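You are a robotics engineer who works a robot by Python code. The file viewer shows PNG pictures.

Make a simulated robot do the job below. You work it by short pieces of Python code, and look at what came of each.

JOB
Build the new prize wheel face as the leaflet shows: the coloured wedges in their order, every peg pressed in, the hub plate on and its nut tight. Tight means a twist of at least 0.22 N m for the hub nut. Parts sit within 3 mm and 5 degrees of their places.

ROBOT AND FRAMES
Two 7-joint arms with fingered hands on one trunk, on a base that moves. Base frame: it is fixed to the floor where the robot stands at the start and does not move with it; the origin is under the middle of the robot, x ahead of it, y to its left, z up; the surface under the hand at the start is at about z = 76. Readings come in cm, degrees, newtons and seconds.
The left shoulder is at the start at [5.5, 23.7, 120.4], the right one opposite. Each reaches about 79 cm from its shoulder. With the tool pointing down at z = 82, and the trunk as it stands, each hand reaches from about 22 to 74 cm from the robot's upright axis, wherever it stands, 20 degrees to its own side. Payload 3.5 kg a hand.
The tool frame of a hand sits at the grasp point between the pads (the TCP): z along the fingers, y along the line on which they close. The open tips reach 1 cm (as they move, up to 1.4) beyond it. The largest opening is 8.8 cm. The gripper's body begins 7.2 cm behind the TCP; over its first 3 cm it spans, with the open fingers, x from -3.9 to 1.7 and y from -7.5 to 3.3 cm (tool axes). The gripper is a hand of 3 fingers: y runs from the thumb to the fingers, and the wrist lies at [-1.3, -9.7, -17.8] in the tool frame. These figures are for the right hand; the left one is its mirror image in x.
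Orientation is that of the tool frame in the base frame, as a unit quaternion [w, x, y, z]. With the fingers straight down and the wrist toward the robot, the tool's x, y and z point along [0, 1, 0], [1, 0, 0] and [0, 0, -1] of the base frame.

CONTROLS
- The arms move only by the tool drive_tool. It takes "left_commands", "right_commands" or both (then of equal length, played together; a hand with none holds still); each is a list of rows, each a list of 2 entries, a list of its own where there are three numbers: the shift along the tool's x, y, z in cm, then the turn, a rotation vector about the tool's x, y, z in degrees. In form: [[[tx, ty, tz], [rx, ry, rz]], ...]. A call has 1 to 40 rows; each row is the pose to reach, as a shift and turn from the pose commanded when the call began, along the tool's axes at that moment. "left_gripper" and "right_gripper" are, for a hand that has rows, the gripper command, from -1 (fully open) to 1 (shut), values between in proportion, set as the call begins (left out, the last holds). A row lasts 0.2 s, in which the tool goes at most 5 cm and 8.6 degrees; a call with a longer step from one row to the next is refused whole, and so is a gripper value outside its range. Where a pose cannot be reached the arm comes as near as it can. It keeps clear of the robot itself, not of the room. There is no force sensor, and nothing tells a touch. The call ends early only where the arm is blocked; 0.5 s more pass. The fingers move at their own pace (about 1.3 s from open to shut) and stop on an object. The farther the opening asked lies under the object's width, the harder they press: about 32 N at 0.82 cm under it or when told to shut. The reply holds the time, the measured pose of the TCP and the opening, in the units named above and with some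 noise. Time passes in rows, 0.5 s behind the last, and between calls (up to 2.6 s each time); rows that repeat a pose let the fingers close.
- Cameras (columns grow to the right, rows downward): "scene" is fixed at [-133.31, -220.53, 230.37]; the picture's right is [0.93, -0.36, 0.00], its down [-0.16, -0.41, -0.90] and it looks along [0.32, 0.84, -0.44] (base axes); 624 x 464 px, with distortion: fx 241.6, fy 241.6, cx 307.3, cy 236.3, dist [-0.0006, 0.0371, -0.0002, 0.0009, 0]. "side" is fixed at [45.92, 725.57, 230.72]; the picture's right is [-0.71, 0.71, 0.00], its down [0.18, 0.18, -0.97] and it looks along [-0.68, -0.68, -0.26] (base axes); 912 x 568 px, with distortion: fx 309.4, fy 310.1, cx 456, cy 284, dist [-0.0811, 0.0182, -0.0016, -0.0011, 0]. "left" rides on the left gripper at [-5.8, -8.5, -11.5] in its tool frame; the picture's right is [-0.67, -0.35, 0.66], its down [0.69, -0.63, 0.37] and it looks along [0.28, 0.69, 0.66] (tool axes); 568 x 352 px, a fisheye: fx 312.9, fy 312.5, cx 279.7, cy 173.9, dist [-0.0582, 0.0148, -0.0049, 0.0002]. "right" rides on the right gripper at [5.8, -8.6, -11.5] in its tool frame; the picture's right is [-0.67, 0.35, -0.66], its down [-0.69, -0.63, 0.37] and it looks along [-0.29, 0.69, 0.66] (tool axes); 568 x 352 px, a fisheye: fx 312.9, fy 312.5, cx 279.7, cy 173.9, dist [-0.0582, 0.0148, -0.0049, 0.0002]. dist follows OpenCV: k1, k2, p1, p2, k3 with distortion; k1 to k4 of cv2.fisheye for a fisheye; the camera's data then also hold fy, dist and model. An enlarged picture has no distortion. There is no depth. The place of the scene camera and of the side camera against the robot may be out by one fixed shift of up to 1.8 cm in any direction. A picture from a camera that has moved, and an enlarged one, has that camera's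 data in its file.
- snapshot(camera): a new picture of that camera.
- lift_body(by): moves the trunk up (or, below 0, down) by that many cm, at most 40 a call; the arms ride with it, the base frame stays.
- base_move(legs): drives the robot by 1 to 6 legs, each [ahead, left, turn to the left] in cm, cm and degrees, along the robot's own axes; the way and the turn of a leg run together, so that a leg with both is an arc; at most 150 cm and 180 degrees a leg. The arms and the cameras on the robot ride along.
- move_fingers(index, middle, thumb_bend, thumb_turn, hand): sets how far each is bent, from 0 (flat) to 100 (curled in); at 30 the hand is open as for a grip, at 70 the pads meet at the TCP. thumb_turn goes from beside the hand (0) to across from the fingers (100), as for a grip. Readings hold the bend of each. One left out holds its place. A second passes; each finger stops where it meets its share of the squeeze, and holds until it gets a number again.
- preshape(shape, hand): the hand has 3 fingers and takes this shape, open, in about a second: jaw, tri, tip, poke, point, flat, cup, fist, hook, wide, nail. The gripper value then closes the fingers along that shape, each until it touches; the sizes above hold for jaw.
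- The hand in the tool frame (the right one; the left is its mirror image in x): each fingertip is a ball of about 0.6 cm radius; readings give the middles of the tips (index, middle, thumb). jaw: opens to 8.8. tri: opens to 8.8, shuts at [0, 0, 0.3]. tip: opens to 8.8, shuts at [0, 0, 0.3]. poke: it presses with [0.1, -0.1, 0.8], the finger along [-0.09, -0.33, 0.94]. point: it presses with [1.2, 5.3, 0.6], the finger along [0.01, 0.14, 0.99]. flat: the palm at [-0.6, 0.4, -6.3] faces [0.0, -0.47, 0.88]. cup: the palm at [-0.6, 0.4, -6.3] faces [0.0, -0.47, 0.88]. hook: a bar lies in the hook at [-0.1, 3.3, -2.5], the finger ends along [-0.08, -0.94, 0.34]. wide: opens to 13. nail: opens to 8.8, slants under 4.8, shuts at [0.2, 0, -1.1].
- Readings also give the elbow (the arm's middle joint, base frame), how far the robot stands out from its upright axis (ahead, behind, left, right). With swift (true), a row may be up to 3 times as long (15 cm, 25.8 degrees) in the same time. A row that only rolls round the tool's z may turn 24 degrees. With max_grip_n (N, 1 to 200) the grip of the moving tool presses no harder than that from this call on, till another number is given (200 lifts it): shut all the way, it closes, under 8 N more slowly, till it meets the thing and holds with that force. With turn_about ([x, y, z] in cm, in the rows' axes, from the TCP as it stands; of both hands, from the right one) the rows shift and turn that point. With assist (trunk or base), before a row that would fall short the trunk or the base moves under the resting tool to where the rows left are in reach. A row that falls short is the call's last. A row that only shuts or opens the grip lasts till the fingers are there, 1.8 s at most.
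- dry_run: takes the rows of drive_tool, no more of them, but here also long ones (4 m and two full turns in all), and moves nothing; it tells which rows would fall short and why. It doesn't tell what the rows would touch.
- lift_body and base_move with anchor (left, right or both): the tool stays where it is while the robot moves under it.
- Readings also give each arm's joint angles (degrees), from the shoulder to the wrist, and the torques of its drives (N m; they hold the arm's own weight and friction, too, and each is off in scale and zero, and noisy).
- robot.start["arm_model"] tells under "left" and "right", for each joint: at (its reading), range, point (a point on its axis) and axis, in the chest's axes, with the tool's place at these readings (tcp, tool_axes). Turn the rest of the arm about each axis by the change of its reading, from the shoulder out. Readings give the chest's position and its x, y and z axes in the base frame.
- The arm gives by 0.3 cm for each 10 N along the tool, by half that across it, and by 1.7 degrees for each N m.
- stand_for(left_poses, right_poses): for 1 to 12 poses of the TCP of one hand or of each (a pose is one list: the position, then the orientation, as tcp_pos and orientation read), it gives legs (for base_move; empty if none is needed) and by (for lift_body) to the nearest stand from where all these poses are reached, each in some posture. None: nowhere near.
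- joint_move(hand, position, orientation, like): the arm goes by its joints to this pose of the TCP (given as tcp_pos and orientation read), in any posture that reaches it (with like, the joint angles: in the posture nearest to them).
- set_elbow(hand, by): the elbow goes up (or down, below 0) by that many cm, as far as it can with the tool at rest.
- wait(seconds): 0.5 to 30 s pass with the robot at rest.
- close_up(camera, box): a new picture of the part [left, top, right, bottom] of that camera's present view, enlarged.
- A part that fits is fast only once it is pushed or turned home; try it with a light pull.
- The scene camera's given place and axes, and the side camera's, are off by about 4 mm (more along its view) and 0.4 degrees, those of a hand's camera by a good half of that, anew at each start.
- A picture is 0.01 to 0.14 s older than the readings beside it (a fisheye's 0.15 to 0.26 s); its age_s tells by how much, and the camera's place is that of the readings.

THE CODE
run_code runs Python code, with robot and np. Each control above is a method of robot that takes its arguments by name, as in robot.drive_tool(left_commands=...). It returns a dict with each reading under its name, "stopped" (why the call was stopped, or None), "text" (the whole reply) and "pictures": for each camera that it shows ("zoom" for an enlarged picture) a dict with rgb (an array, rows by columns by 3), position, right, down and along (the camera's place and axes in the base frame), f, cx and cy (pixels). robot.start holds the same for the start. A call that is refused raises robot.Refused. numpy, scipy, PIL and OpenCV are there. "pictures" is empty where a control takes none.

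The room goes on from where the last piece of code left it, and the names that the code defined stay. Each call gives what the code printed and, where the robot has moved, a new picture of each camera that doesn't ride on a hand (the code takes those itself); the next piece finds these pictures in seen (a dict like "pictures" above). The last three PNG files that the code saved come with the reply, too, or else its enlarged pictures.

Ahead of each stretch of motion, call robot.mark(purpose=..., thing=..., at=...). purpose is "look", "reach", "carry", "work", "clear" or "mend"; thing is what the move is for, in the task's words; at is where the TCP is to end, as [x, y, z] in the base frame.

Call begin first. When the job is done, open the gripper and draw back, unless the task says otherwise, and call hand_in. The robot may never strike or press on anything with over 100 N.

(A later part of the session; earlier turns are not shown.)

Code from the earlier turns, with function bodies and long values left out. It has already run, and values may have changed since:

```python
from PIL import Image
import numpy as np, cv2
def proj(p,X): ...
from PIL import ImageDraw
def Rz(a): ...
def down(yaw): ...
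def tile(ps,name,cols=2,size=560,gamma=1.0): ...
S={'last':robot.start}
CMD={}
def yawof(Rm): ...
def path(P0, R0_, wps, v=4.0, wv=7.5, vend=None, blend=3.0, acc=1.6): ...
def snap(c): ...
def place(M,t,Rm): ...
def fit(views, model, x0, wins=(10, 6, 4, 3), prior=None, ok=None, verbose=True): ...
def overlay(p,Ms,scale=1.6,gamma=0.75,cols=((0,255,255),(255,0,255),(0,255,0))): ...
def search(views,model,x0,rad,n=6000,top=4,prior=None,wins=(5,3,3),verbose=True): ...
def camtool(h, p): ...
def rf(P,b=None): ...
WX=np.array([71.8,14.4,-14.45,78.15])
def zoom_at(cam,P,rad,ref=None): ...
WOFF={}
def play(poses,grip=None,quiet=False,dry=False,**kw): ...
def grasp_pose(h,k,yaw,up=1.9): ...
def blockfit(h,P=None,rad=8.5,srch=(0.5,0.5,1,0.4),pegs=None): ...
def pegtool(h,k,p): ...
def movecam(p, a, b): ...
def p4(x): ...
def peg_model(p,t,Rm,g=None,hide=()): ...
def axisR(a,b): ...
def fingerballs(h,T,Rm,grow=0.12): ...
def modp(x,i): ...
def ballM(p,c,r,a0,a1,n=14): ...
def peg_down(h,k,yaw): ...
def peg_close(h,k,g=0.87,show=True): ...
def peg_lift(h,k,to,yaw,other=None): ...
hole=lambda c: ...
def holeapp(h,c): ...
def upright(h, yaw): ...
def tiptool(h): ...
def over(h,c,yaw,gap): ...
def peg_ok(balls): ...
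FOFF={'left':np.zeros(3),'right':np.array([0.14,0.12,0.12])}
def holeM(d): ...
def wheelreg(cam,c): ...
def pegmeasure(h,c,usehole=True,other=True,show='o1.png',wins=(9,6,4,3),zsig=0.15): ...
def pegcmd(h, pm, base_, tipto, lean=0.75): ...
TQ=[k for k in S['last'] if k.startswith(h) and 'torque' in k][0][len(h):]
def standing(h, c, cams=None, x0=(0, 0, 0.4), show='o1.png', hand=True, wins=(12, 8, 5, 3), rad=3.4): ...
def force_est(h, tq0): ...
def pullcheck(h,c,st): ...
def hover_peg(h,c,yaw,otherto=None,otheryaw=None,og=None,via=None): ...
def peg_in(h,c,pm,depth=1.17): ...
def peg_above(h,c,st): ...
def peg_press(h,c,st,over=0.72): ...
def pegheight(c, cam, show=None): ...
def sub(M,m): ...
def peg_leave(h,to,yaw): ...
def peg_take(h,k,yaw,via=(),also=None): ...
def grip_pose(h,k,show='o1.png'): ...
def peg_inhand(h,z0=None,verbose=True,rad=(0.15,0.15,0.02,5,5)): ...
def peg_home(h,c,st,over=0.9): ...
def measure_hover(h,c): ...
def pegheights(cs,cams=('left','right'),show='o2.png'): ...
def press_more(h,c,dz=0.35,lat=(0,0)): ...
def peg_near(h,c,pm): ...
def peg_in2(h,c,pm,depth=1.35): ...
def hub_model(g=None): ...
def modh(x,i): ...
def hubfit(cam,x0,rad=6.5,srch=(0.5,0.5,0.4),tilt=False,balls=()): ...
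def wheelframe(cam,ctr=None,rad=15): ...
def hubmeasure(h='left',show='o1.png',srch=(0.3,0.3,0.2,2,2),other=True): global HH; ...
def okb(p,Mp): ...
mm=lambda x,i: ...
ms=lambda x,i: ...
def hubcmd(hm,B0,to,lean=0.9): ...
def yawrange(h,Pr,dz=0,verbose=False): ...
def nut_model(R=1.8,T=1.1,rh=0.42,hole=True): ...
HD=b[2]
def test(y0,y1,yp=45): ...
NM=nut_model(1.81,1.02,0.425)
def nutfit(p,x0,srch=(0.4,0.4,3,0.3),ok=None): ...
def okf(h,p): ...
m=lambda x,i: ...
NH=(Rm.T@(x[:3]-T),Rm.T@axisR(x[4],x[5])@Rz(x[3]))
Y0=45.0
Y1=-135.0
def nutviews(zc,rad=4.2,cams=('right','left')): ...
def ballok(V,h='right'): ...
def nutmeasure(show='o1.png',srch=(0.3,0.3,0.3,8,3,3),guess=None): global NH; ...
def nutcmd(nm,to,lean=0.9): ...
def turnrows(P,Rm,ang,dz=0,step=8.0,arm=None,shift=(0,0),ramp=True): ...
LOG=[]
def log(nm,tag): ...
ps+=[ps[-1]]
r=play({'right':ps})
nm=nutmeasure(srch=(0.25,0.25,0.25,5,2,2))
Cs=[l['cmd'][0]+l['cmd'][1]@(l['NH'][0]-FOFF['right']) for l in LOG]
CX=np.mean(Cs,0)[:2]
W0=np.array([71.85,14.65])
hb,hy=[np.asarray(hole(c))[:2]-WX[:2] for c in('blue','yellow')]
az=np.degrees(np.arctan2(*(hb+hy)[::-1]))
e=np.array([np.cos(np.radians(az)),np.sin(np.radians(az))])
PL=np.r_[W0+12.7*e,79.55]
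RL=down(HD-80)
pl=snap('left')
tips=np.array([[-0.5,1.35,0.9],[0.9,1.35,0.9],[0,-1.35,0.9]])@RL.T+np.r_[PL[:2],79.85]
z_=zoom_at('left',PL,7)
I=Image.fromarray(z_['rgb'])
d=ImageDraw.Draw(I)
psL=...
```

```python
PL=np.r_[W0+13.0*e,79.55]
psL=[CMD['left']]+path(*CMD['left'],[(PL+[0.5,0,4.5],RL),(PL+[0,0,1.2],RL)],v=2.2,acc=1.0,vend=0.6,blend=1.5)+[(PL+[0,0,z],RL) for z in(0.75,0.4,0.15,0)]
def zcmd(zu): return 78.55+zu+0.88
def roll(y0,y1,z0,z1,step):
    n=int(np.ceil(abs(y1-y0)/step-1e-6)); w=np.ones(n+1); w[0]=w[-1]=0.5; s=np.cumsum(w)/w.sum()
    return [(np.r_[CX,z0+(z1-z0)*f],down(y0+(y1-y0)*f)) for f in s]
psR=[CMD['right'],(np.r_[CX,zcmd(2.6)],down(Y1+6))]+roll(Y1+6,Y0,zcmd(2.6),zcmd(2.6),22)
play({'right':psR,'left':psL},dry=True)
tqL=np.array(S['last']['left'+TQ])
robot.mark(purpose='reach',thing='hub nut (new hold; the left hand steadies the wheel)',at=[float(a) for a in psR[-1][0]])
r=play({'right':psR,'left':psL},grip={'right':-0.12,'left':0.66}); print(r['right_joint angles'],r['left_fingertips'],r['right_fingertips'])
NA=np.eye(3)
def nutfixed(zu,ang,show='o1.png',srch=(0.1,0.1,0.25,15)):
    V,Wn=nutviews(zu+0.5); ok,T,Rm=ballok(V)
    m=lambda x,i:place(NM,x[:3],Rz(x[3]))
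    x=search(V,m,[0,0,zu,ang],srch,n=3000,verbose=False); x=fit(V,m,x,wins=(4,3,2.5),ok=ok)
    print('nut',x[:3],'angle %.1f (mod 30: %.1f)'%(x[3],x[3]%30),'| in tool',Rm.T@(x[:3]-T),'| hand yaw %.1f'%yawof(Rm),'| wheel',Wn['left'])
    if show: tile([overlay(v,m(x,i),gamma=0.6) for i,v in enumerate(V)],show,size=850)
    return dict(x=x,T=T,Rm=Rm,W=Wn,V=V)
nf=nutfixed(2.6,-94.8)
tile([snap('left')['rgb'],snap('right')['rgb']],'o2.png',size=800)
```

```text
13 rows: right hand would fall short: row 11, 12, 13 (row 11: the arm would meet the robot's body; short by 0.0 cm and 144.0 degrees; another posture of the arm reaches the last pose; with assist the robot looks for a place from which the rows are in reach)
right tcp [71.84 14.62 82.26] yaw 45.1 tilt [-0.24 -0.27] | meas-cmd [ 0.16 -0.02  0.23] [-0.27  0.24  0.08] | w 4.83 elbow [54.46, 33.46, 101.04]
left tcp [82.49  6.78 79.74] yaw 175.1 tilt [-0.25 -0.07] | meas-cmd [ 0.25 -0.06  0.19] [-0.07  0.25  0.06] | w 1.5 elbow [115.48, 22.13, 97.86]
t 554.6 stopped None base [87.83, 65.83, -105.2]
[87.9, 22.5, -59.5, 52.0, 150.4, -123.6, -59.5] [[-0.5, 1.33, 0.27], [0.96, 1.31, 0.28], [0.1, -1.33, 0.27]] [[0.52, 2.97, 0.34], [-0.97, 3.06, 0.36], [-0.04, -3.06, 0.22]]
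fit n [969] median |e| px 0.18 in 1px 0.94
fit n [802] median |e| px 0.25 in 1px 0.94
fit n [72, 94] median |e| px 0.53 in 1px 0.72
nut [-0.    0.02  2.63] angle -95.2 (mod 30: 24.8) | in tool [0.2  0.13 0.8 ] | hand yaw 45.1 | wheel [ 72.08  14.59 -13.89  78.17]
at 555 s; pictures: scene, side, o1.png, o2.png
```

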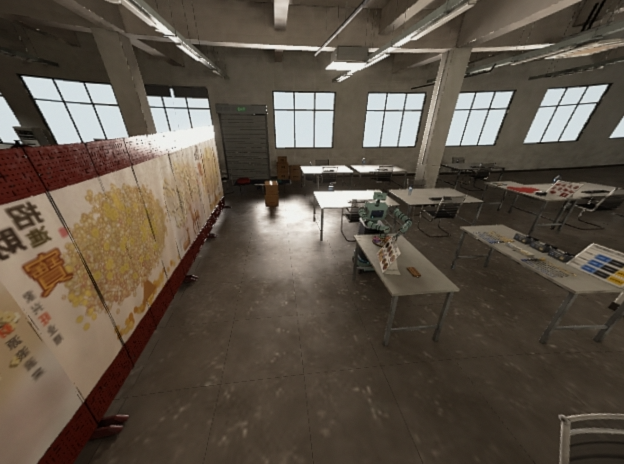

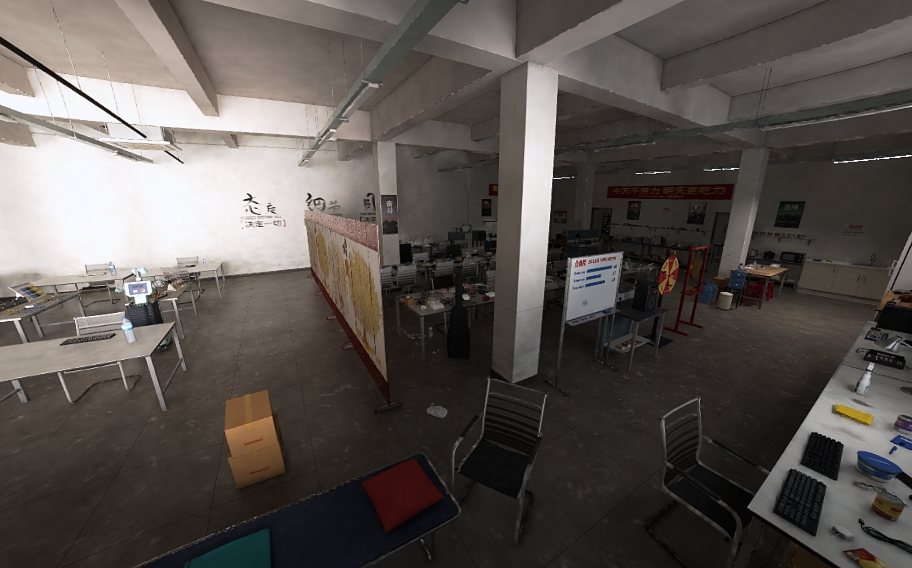

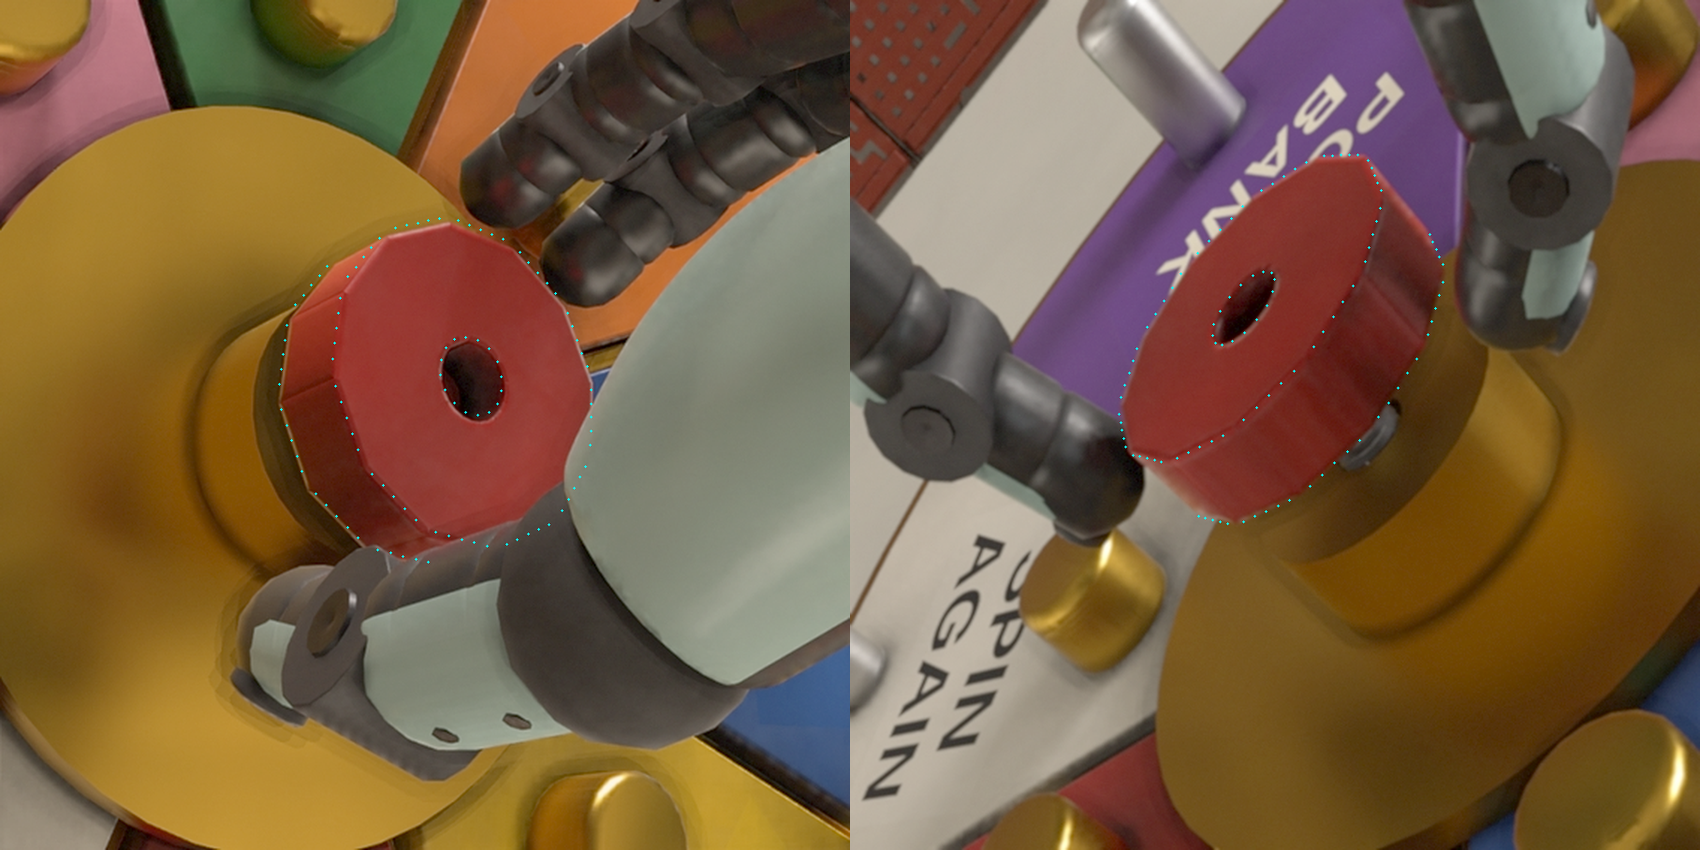

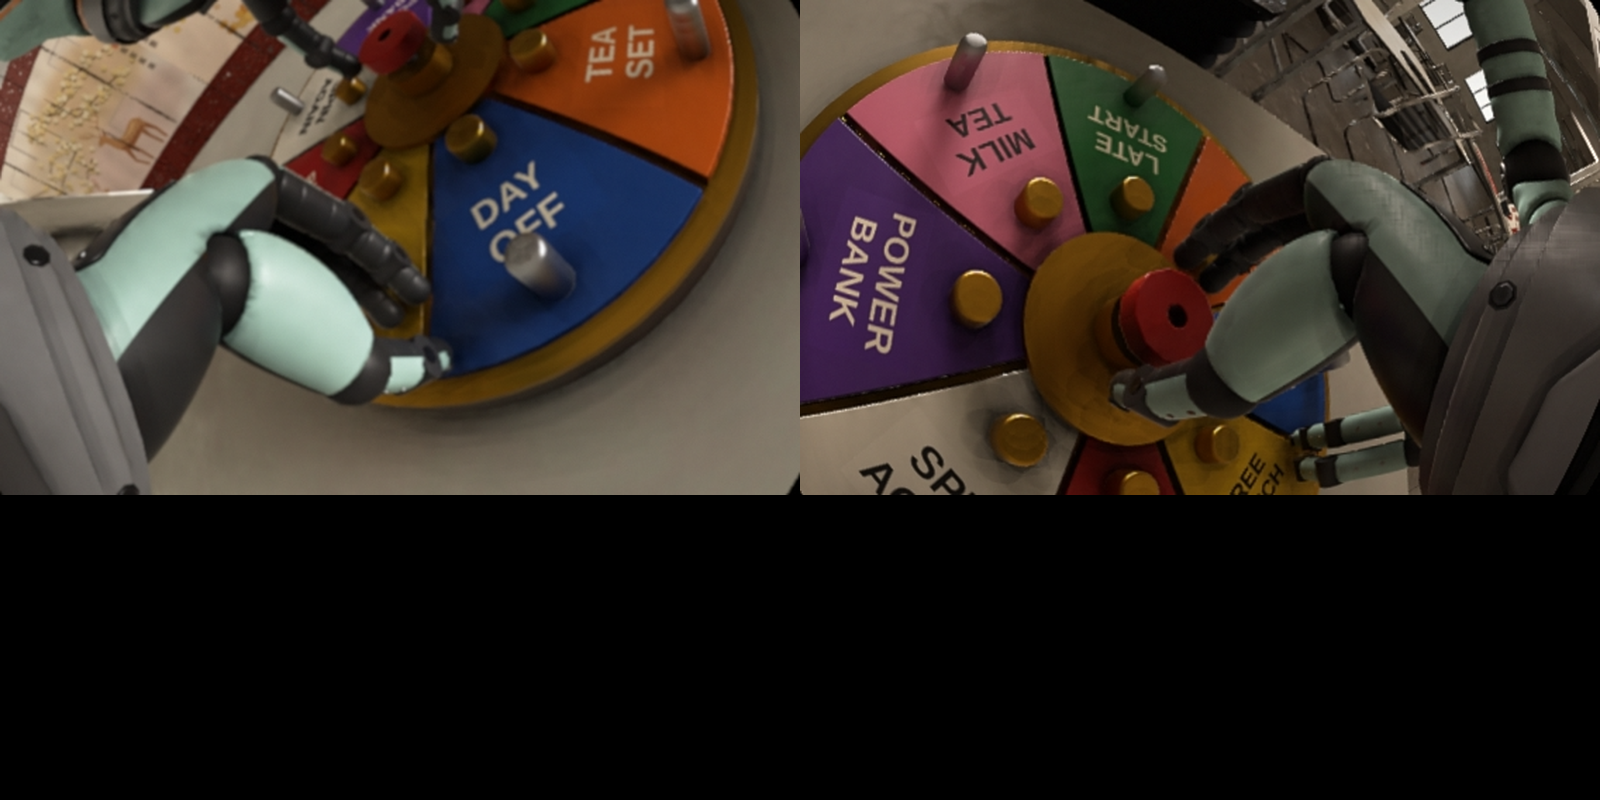

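```python
Y1=-134.0; TURNED=180.0; ZU=2.61
def okdry(poses):
    r=play(poses,dry=True); 
    if 'every row is in reach' not in r['text']: raise RuntimeError('dry run falls short')
def stroke(ang=179,step=16,g=0.46,force=20,pitch=0.2,hold=1):
    global TURNED,ZU
    P,Rm=CMD['right']; y=yawof(Rm); ps=[CMD['right']]+roll(y,y-ang,P[2],P[2]-pitch*ang/360,step); ps+=[ps[-1]]*hold
    okdry({'right':ps}); robot.mark(purpose='work',thing='hub nut',at=[float(a) for a in ps[-1][0]])
    r=play({'right':ps},grip={'right':g},max_grip_n=force); TURNED+=ang; ZU-=pitch*ang/360; print('tq',r['right'+TQ],r['right_fingertips']); return r
def back(y=45.0,step=22.5,g=-0.1,zu=None,hold=0):
    P,Rm=CMD['right']; ps=[CMD['right']]+roll(yawof(Rm),y,P[2],zcmd(ZU if zu is None else zu),step); ps+=[ps[-1]]*hold
    okdry({'right':ps}); robot.mark(purpose='reach',thing='hub nut',at=[float(a) for a in ps[-1][0]])
    return play({'right':ps},grip={'right':g})
r=stroke()
nf=nutfixed(ZU,24.8+1)
tile([snap('left')['rgb'],snap('right')['rgb']],'o2.png',size=800)
```

```text
15 rows: every row is in reach
right tcp [71.73 14.65 82.11] yaw -134.1 tilt [ 0.04 -0.51] | meas-cmd [0.05 0.01 0.18] [-0.51 -0.04 -0.05] | w 2.72 elbow [51.38, 34.47, 102.0]
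t 558.5 stopped None base [87.83, 65.83, -105.2]
tq [15.63, 3.79, 6.48, 0.47, -1.2, -0.75, -0.05] [[0.57, 2.03, 0.35], [-0.87, 1.9, 0.32], [-0.12, -1.96, 0.28]]
fit n [965] median |e| px 0.12 in 1px 0.96
fit n [814] median |e| px 0.26 in 1px 0.94
fit n [72, 80] median |e| px 0.37 in 1px 0.85
nut [-0.04 -0.02  2.56] angle 25.0 (mod 30: 25.0) | in tool [0.21 0.21 0.9 ] | hand yaw -134.0 | wheel [ 72.11  14.63 -13.95  78.2 ]
at 559 s; pictures: scene, side, o1.png, o2.png
```

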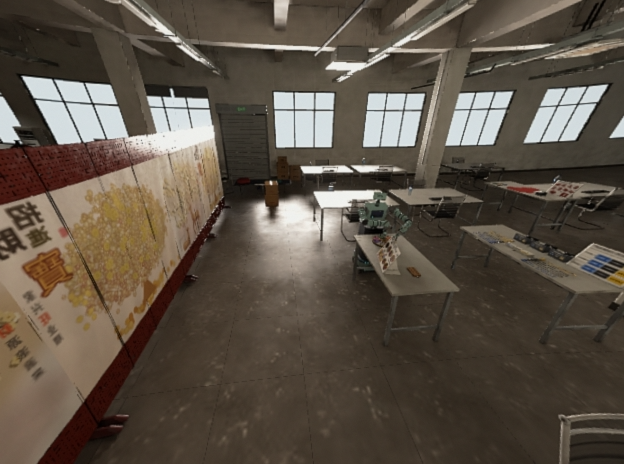

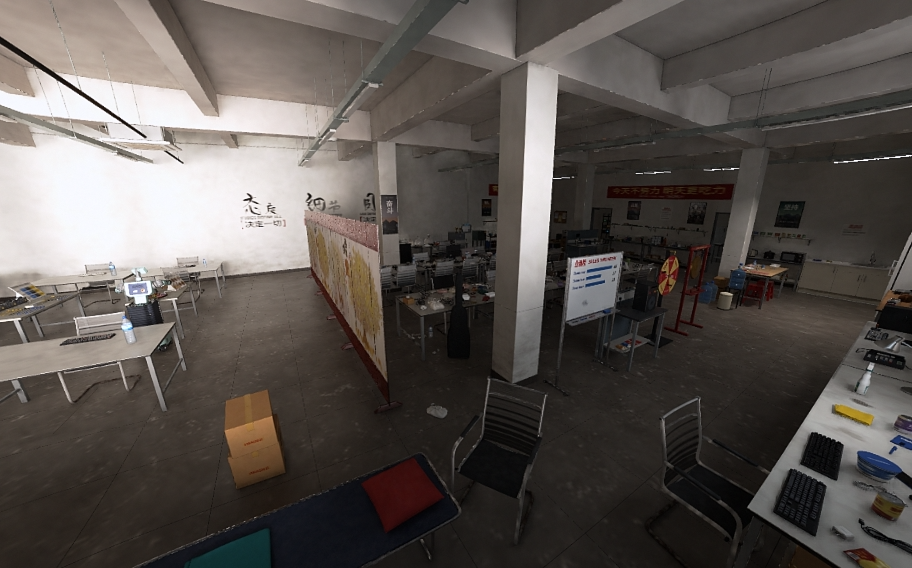

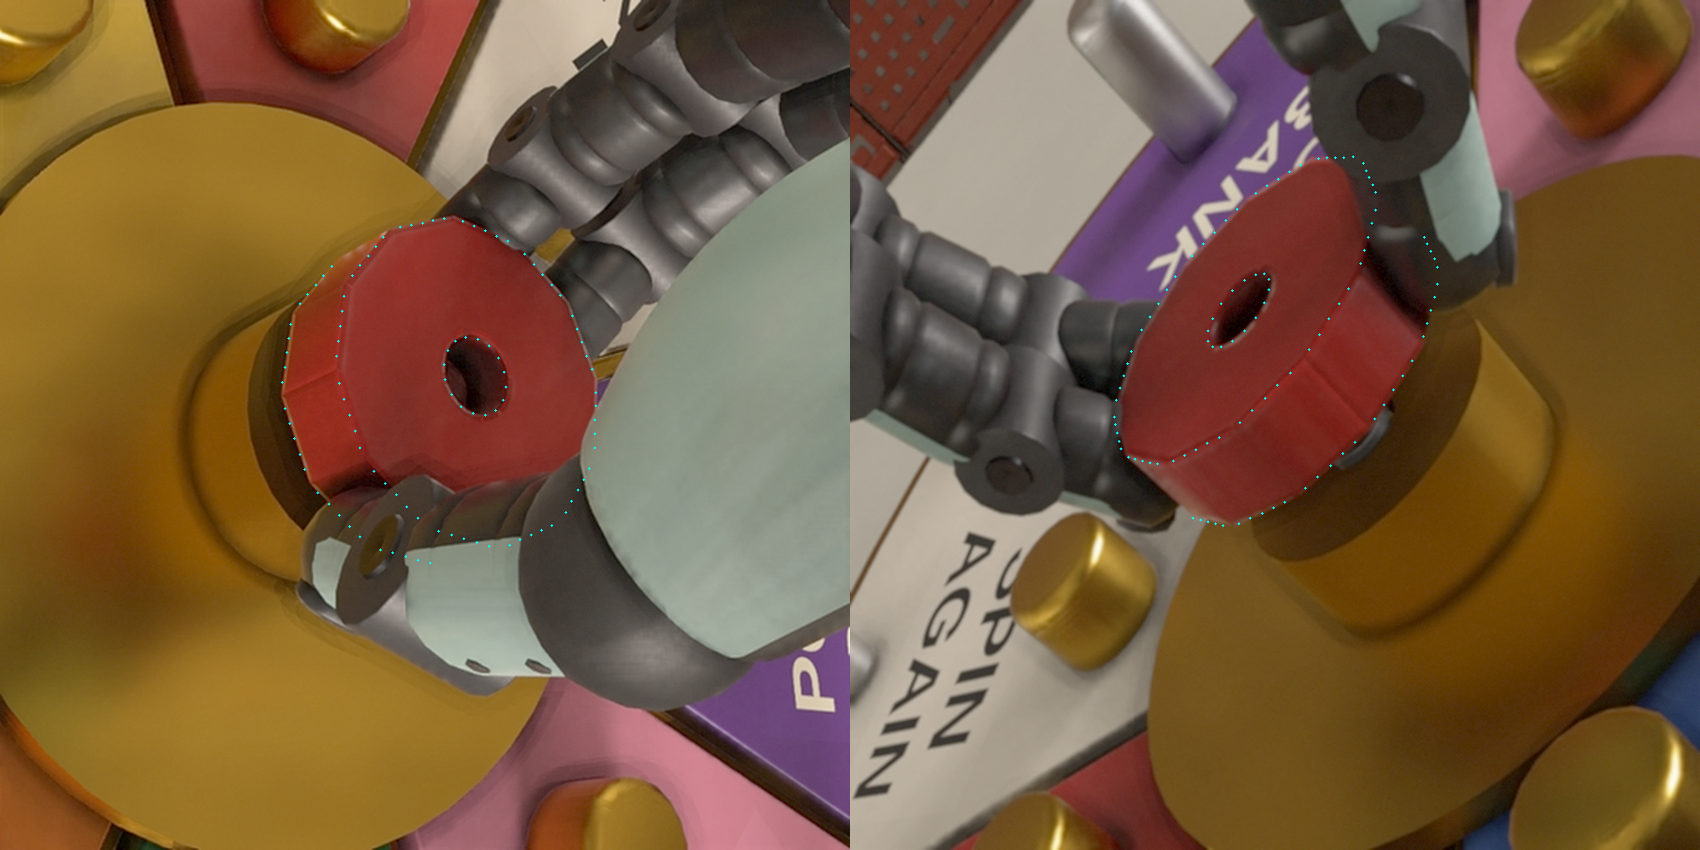

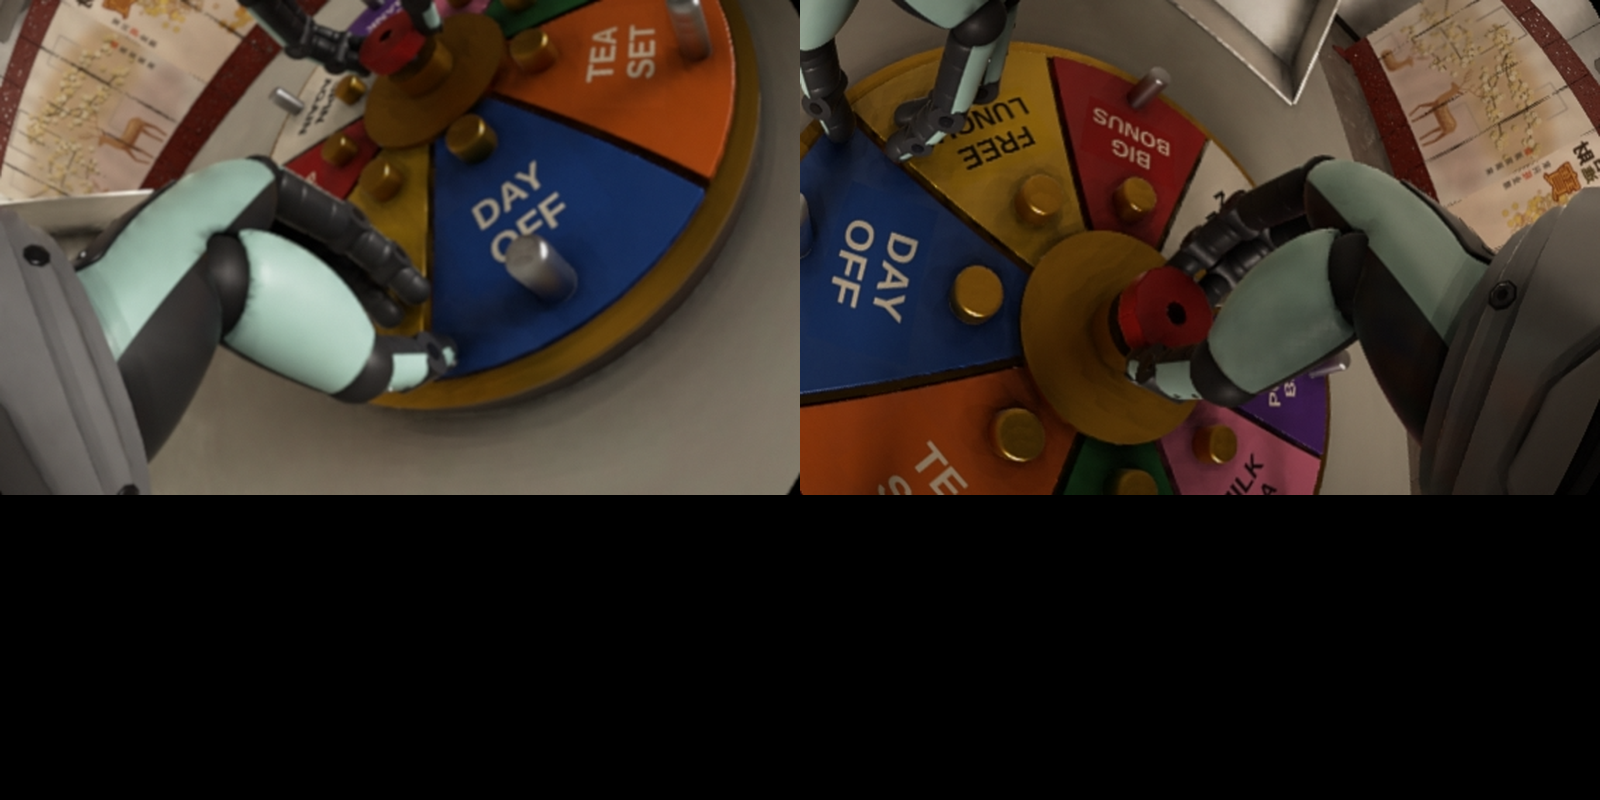

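```python
ZU=2.56; HIST=[(180,2.62),(359,2.56)]
for i in range(3):
    back(); stroke(step=18,pitch=0.14,force=18,hold=0 if i<2 else 1)
nf=nutfixed(ZU,nf['x'][3]+3); HIST.append((TURNED,nf['x'][2])); print(HIST,ZU)
```

```text
10 rows: every row is in reach
right tcp [71.79 14.5  82.15] yaw 45.0 tilt [-0.19 -0.17] | meas-cmd [ 0.11 -0.14  0.16] [-0.17  0.19 -0.03] | w 4.88 elbow [54.08, 33.57, 101.46]
t 562.4 stopped None base [87.83, 65.83, -105.2]
12 rows: every row is in reach
right tcp [71.83 14.64 82.12] yaw -134.2 tilt [0.04 0.11] | meas-cmd [0.15 0.   0.2 ] [ 0.11 -0.04 -0.16] | w 2.71 elbow [51.1, 33.8, 103.19]
t 565.8 stopped None base [87.83, 65.83, -105.2]
tq [14.66, 1.77, 5.38, 1.21, -0.1, -0.1, -0.11] [[0.61, 1.92, 0.28], [-0.9, 1.78, 0.28], [0.01, -2.12, 0.15]]
10 rows: every row is in reach
right tcp [71.89 14.61 81.95] yaw 44.8 tilt [-0.21  0.09] | meas-cmd [ 0.21 -0.03  0.03] [ 0.09  0.21 -0.18] | w 4.72 elbow [54.29, 33.26, 101.36]
t 570.1 stopped None base [87.83, 65.83, -105.2]
12 rows: every row is in reach
right tcp [71.86 14.71 81.91] yaw -134.0 tilt [-0.09 -0.21] | meas-cmd [0.18 0.07 0.06] [-0.21  0.09 -0.05] | w 2.74 elbow [51.25, 33.8, 103.39]
t 573.4 stopped None base [87.83, 65.83, -105.2]
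tq [15.2, 1.77, 5.77, 1.22, -0.36, -0.1, -0.03] [[0.46, 2.11, 0.28], [-0.88, 1.8, 0.3], [-0.07, -1.92, 0.24]]
10 rows: every row is in reach
right tcp [71.92 14.51 81.79] yaw 45.1 tilt [ 0.17 -0.19] | meas-cmd [ 0.24 -0.13 -0.06] [-0.19 -0.17  0.08] | w 4.74 elbow [53.94, 33.47, 101.68]
t 576.8 stopped None base [87.83, 65.83, -105.2]
13 rows: every row is in reach
right tcp [71.75 14.79 81.7 ] yaw -133.9 tilt [ 0.06 -0.15] | meas-cmd [ 0.07  0.15 -0.08] [-0.15 -0.06  0.1 ] | w 2.77 elbow [51.58, 33.56, 104.28]
t 580.5 stopped None base [87.83, 65.83, -105.2]
tq [15.71, 2.65, 6.44, 0.54, -0.88, -0.12, -0.01] [[0.49, 2.14, 0.32], [-0.9, 1.88, 0.28], [0.01, -2.03, 0.22]]
fit n [971] median |e| px 0.13 in 1px 0.96
fit n [839] median |e| px 0.22 in 1px 0.93
fit n [74, 82] median |e| px 0.35 in 1px 0.89
nut [-0.04 -0.03  2.37] angle 24.4 (mod 30: 24.4) | in tool [0.2  0.3  0.82] | hand yaw -133.9 | wheel [ 71.89  14.76 -14.17  78.28]
[(180, 2.62), (359, 2.56), (896.0, np.float64(2.3688494830847544))] 2.351166666666667
at 581 s; pictures: scene, side, o1.png
```

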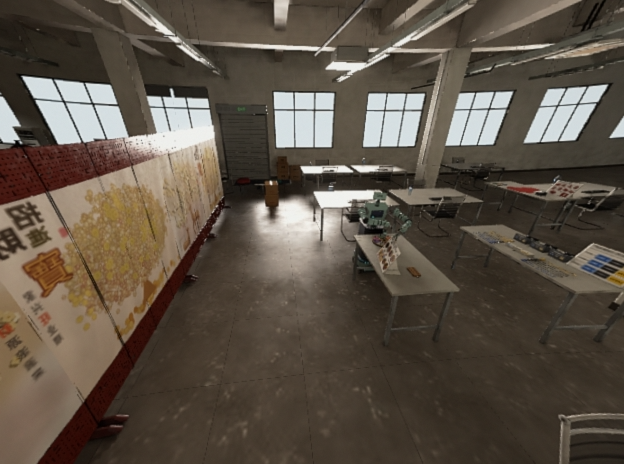

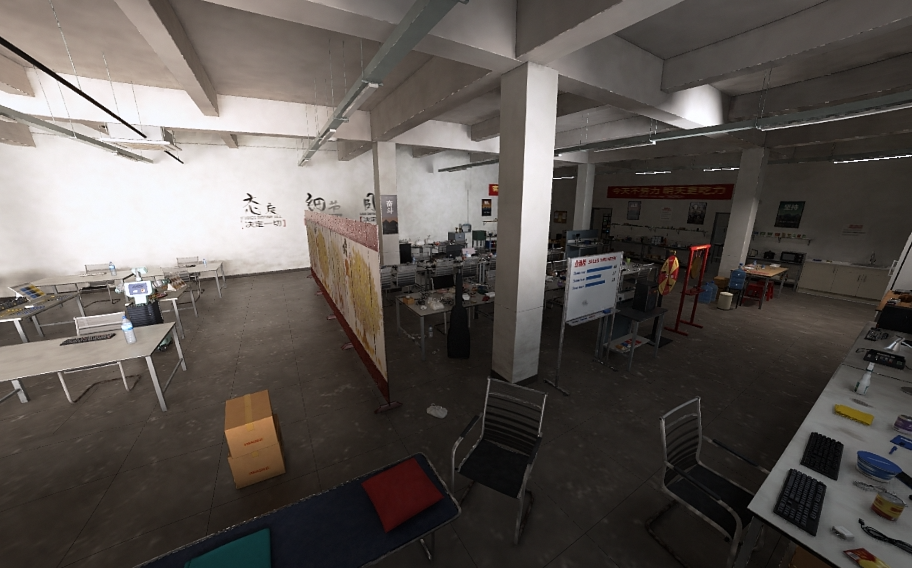

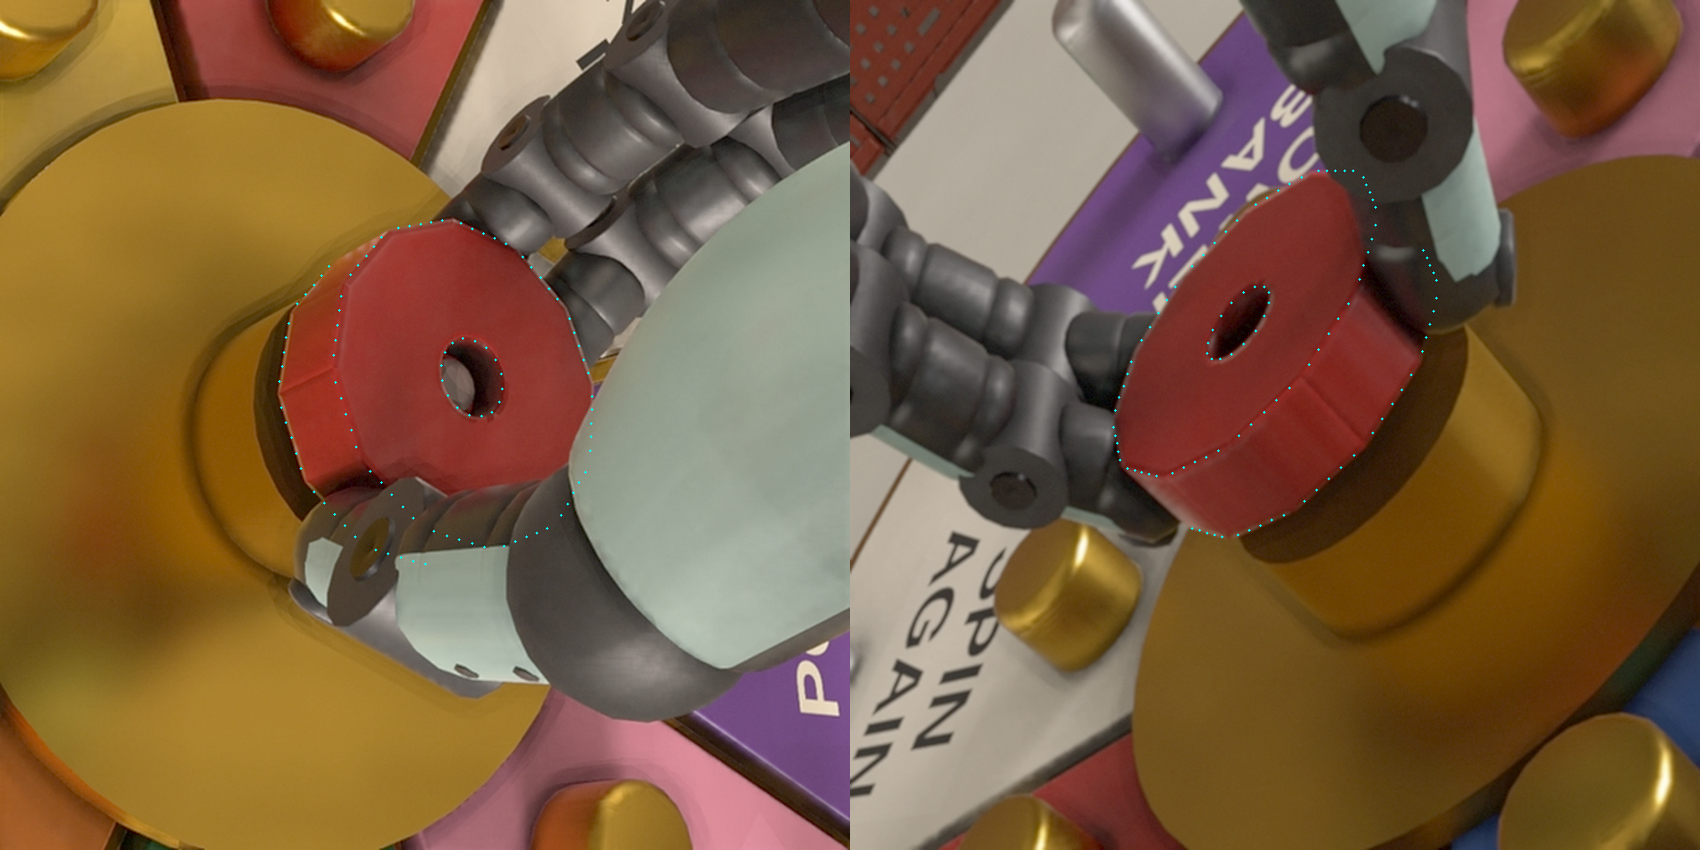

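```python
ZU=2.37
def lstate(nf):
    T,Rm=camtool('left',nf['V'][1]); print('left TCP in wheel frame',T,'meas',S['last']['left_tcp_pos'],'cmd',CMD['left'][0],S['last']['left_fingertips'])
lstate(nf)
for i in range(4):
    back(); stroke(step=18,pitch=0.125,force=18,hold=0 if i<3 else 1)
nf=nutfixed(ZU,nf['x'][3]+2); HIST.append((TURNED,nf['x'][2])); print(HIST,ZU); lstate(nf); print(S['last']['right_joint angles'])
```

```text
left TCP in wheel frame [10.34 -7.76  0.76] meas [82.34, 6.86, 79.76] cmd [82.24  6.84 79.55] [[-0.51, 1.35, 0.33], [0.94, 1.42, 0.31], [0.06, -1.38, 0.2]]
10 rows: every row is in reach
right tcp [71.93 14.41 81.89] yaw 45.0 tilt [ 0.11 -0.04] | meas-cmd [ 0.25 -0.23  0.09] [-0.04 -0.11 -0.03] | w 4.69 elbow [54.29, 33.46, 101.96]
t 584.0 stopped None base [87.83, 65.83, -105.2]
12 rows: every row is in reach
right tcp [71.76 14.58 81.8 ] yaw -134.2 tilt [ 0.21 -0.09] | meas-cmd [ 0.08 -0.06  0.06] [-0.09 -0.21 -0.16] | w 2.76 elbow [51.7, 33.66, 105.14]
t 587.5 stopped None base [87.83, 65.83, -105.2]
tq [15.42, 2.63, 5.67, -0.03, -0.76, -0.29, 0.02] [[0.46, 2.0, 0.31], [-1.07, 1.9, 0.29], [-0.15, -2.09, 0.2]]
10 rows: every row is in reach
right tcp [71.89 14.58 81.81] yaw 44.8 tilt [-0.11  0.04] | meas-cmd [ 0.21 -0.06  0.07] [ 0.04  0.11 -0.18] | w 4.98 elbow [54.08, 33.29, 102.19]
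t 591.0 stopped None base [87.83, 65.83, -105.2]
12 rows: every row is in reach
right tcp [71.77 14.55 81.77] yaw -134.2 tilt [ 0.11 -0.04] | meas-cmd [ 0.09 -0.09  0.09] [-0.04 -0.11 -0.16] | w 2.82 elbow [51.52, 33.62, 104.96]
t 594.5 stopped None base [87.83, 65.83, -105.2]
tq [15.65, 2.74, 6.09, 0.12, -0.8, -0.28, -0.01] [[0.45, 1.97, 0.27], [-0.97, 1.98, 0.17], [-0.03, -2.01, 0.17]]
10 rows: every row is in reach
right tcp [71.87 14.41 81.73] yaw 45.0 tilt [0.26 0.02] | meas-cmd [ 0.19 -0.23  0.05] [ 0.02 -0.26 -0.03] | w 4.66 elbow [54.25, 33.24, 101.55]
t 597.9 stopped None base [87.83, 65.83, -105.2]
12 rows: every row is in reach
right tcp [71.76 14.74 81.7 ] yaw -134.0 tilt [-0.04 -0.11] | meas-cmd [0.08 0.1  0.09] [-0.11  0.04 -0.05] | w 2.71 elbow [51.67, 33.41, 105.83]
t 601.6 stopped None base [87.83, 65.83, -105.2]
tq [15.01, 1.04, 5.87, 0.98, -0.11, 0.22, -0.07] [[0.47, 2.02, 0.36], [-0.94, 1.74, 0.38], [0.01, -1.94, 0.2]]
10 rows: every row is in reach
right tcp [71.86 14.64 81.72] yaw 45.0 tilt [ 0.21 -0.09] | meas-cmd [0.18 0.   0.11] [-0.09 -0.21 -0.03] | w 4.73 elbow [54.12, 33.16, 102.17]
t 605.1 stopped None base [87.83, 65.83, -105.2]
13 rows: every row is in reach
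right tcp [72.33 14.24 81.76] yaw -133.7 tilt [ 0.47 -0.68] | meas-cmd [ 0.65 -0.4   0.21] [-0.68 -0.47  0.31] | w 2.45 elbow [51.65, 33.74, 105.35]
t 608.8 stopped None base [87.82, 65.82, -105.2]
tq [10.41, 8.03, 0.9, 0.87, 1.76, -1.72, -0.51] [[0.61, 1.09, 0.19], [-0.68, 2.36, 0.43], [0.04, -1.72, 0.22]]
fit n [978] median |e| px 0.14 in 1px 0.96
fit n [886] median |e| px 0.20 in 1px 0.94
fit n [34, 48] median |e| px 0.24 in 1px 0.96
nut [-0.04 -0.    2.17] angle 36.0 (mod 30: 6.0) | in tool [-1.2   0.57  0.96] | hand yaw -133.6 | wheel [ 71.31  15.05 -14.37  78.33]
[(180, 2.62), (359, 2.56), (896.0, np.float64(2.3688494830847544)), (1612.0, np.float64(2.1678776061741134))] 2.1213888888888883
left TCP in wheel frame [11.07 -8.08  0.8 ] meas [82.32, 6.9, 79.81] cmd [82.24  6.84 79.55] [[-0.52, 1.27, 0.4], [0.94, 1.42, 0.31], [0.05, -1.54, 0.3]]
[96.0, 30.3, -83.0, 98.5, 91.3, -119.1, 159.0]
at 609 s; pictures: scene, side, o1.png
```

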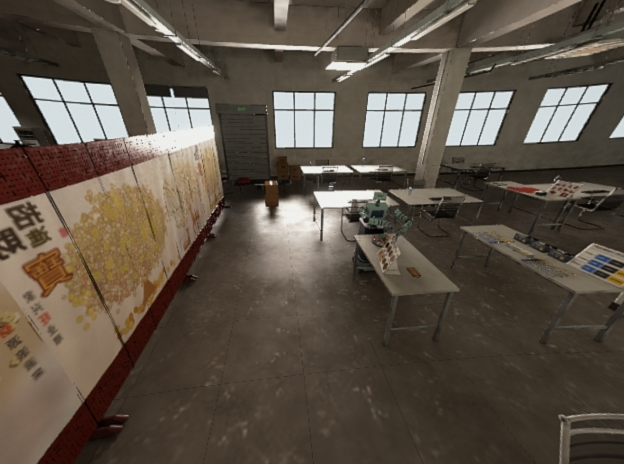

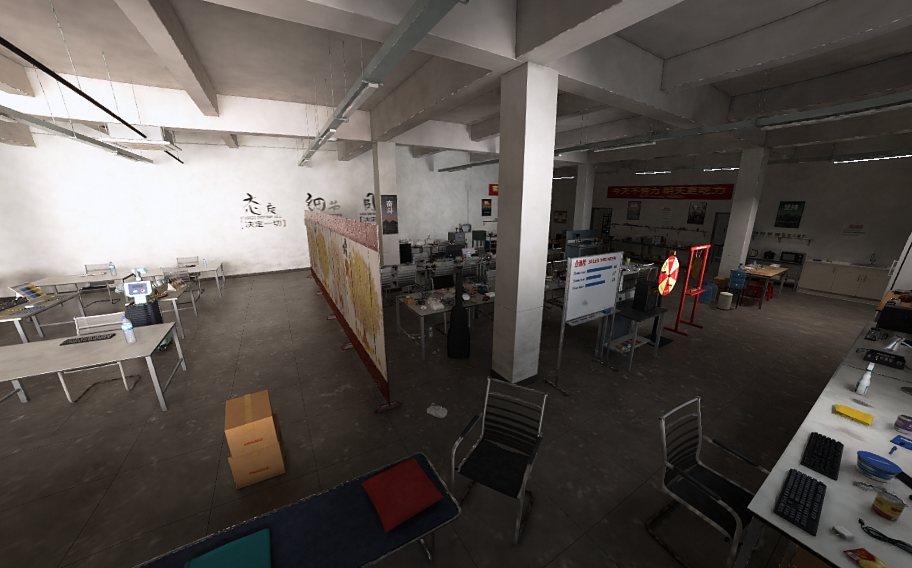

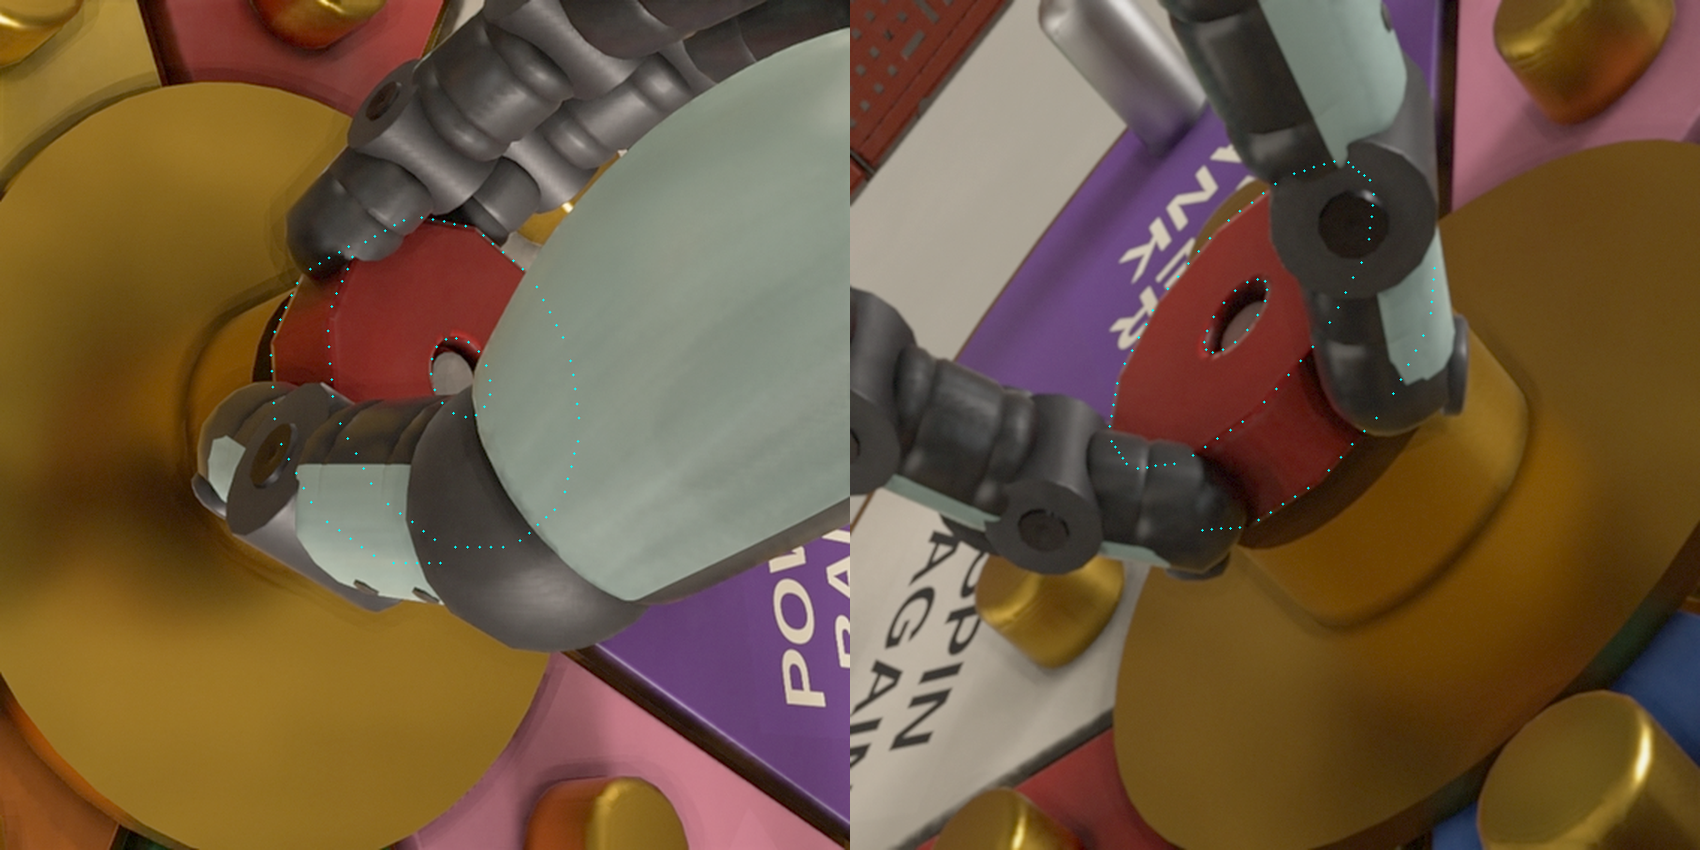

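```python
nf_slip=nf; CX=np.array([70.97,14.94]); ZU=2.17
P,Rm=CMD['right']
ps=[(P,Rm),(np.r_[(P[:2]+CX)/2,P[2]],Rm),(np.r_[CX,zcmd(ZU)],Rm),(np.r_[CX,zcmd(ZU)],Rm)]
robot.mark(purpose='mend',thing='hub nut',at=[float(a) for a in ps[-1][0]])
r=play({'right':ps},grip={'right':-0.2}); print(r['right'+TQ],r['right_fingertips'])
nf=nutfixed(ZU,6.0); lstate(nf)
V=nf['V']; M=hub_model()
zl=zoom_at('left',np.r_[WOFF['left'][:2],81.0],2.4)
tile([overlay(V[1],place(M,np.zeros(3),np.eye(3)),gamma=0.5),((zl['rgb']/255.)**0.45*255).astype(np.uint8)],'o2.png',size=850)
```

```text
right tcp [71.13 14.8  81.64] yaw -134.0 tilt [ 0.17 -0.19] | meas-cmd [ 0.16 -0.14  0.04] [-0.19 -0.17 -0.05] | w 5.18 elbow [51.0, 33.91, 105.45]
t 610.4 stopped None base [87.84, 65.82, -105.2]
[14.76, 2.9, 5.45, 0.34, -0.35, -0.33, -0.12] [[0.51, 3.28, 0.31], [-0.94, 3.21, 0.34], [0.08, -3.29, 0.18]]
fit n [1001] median |e| px 0.13 in 1px 0.95
fit n [819] median |e| px 0.28 in 1px 0.94
fit n [89, 94] median |e| px 0.45 in 1px 0.81
nut [-0.03  0.    2.19] angle 6.1 (mod 30: 6.1) | in tool [0.17 0.2  0.95] | hand yaw -134.1 | wheel [ 71.39  14.9  -14.04  78.11]
left TCP in wheel frame [10.92 -7.93  0.74] meas [82.26, 6.94, 79.64] cmd [82.24  6.84 79.55] [[-0.54, 1.44, 0.25], [0.94, 1.42, 0.31], [0.06, -1.37, 0.25]]
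at 610 s; pictures: scene, side, o1.png, o2.png
```

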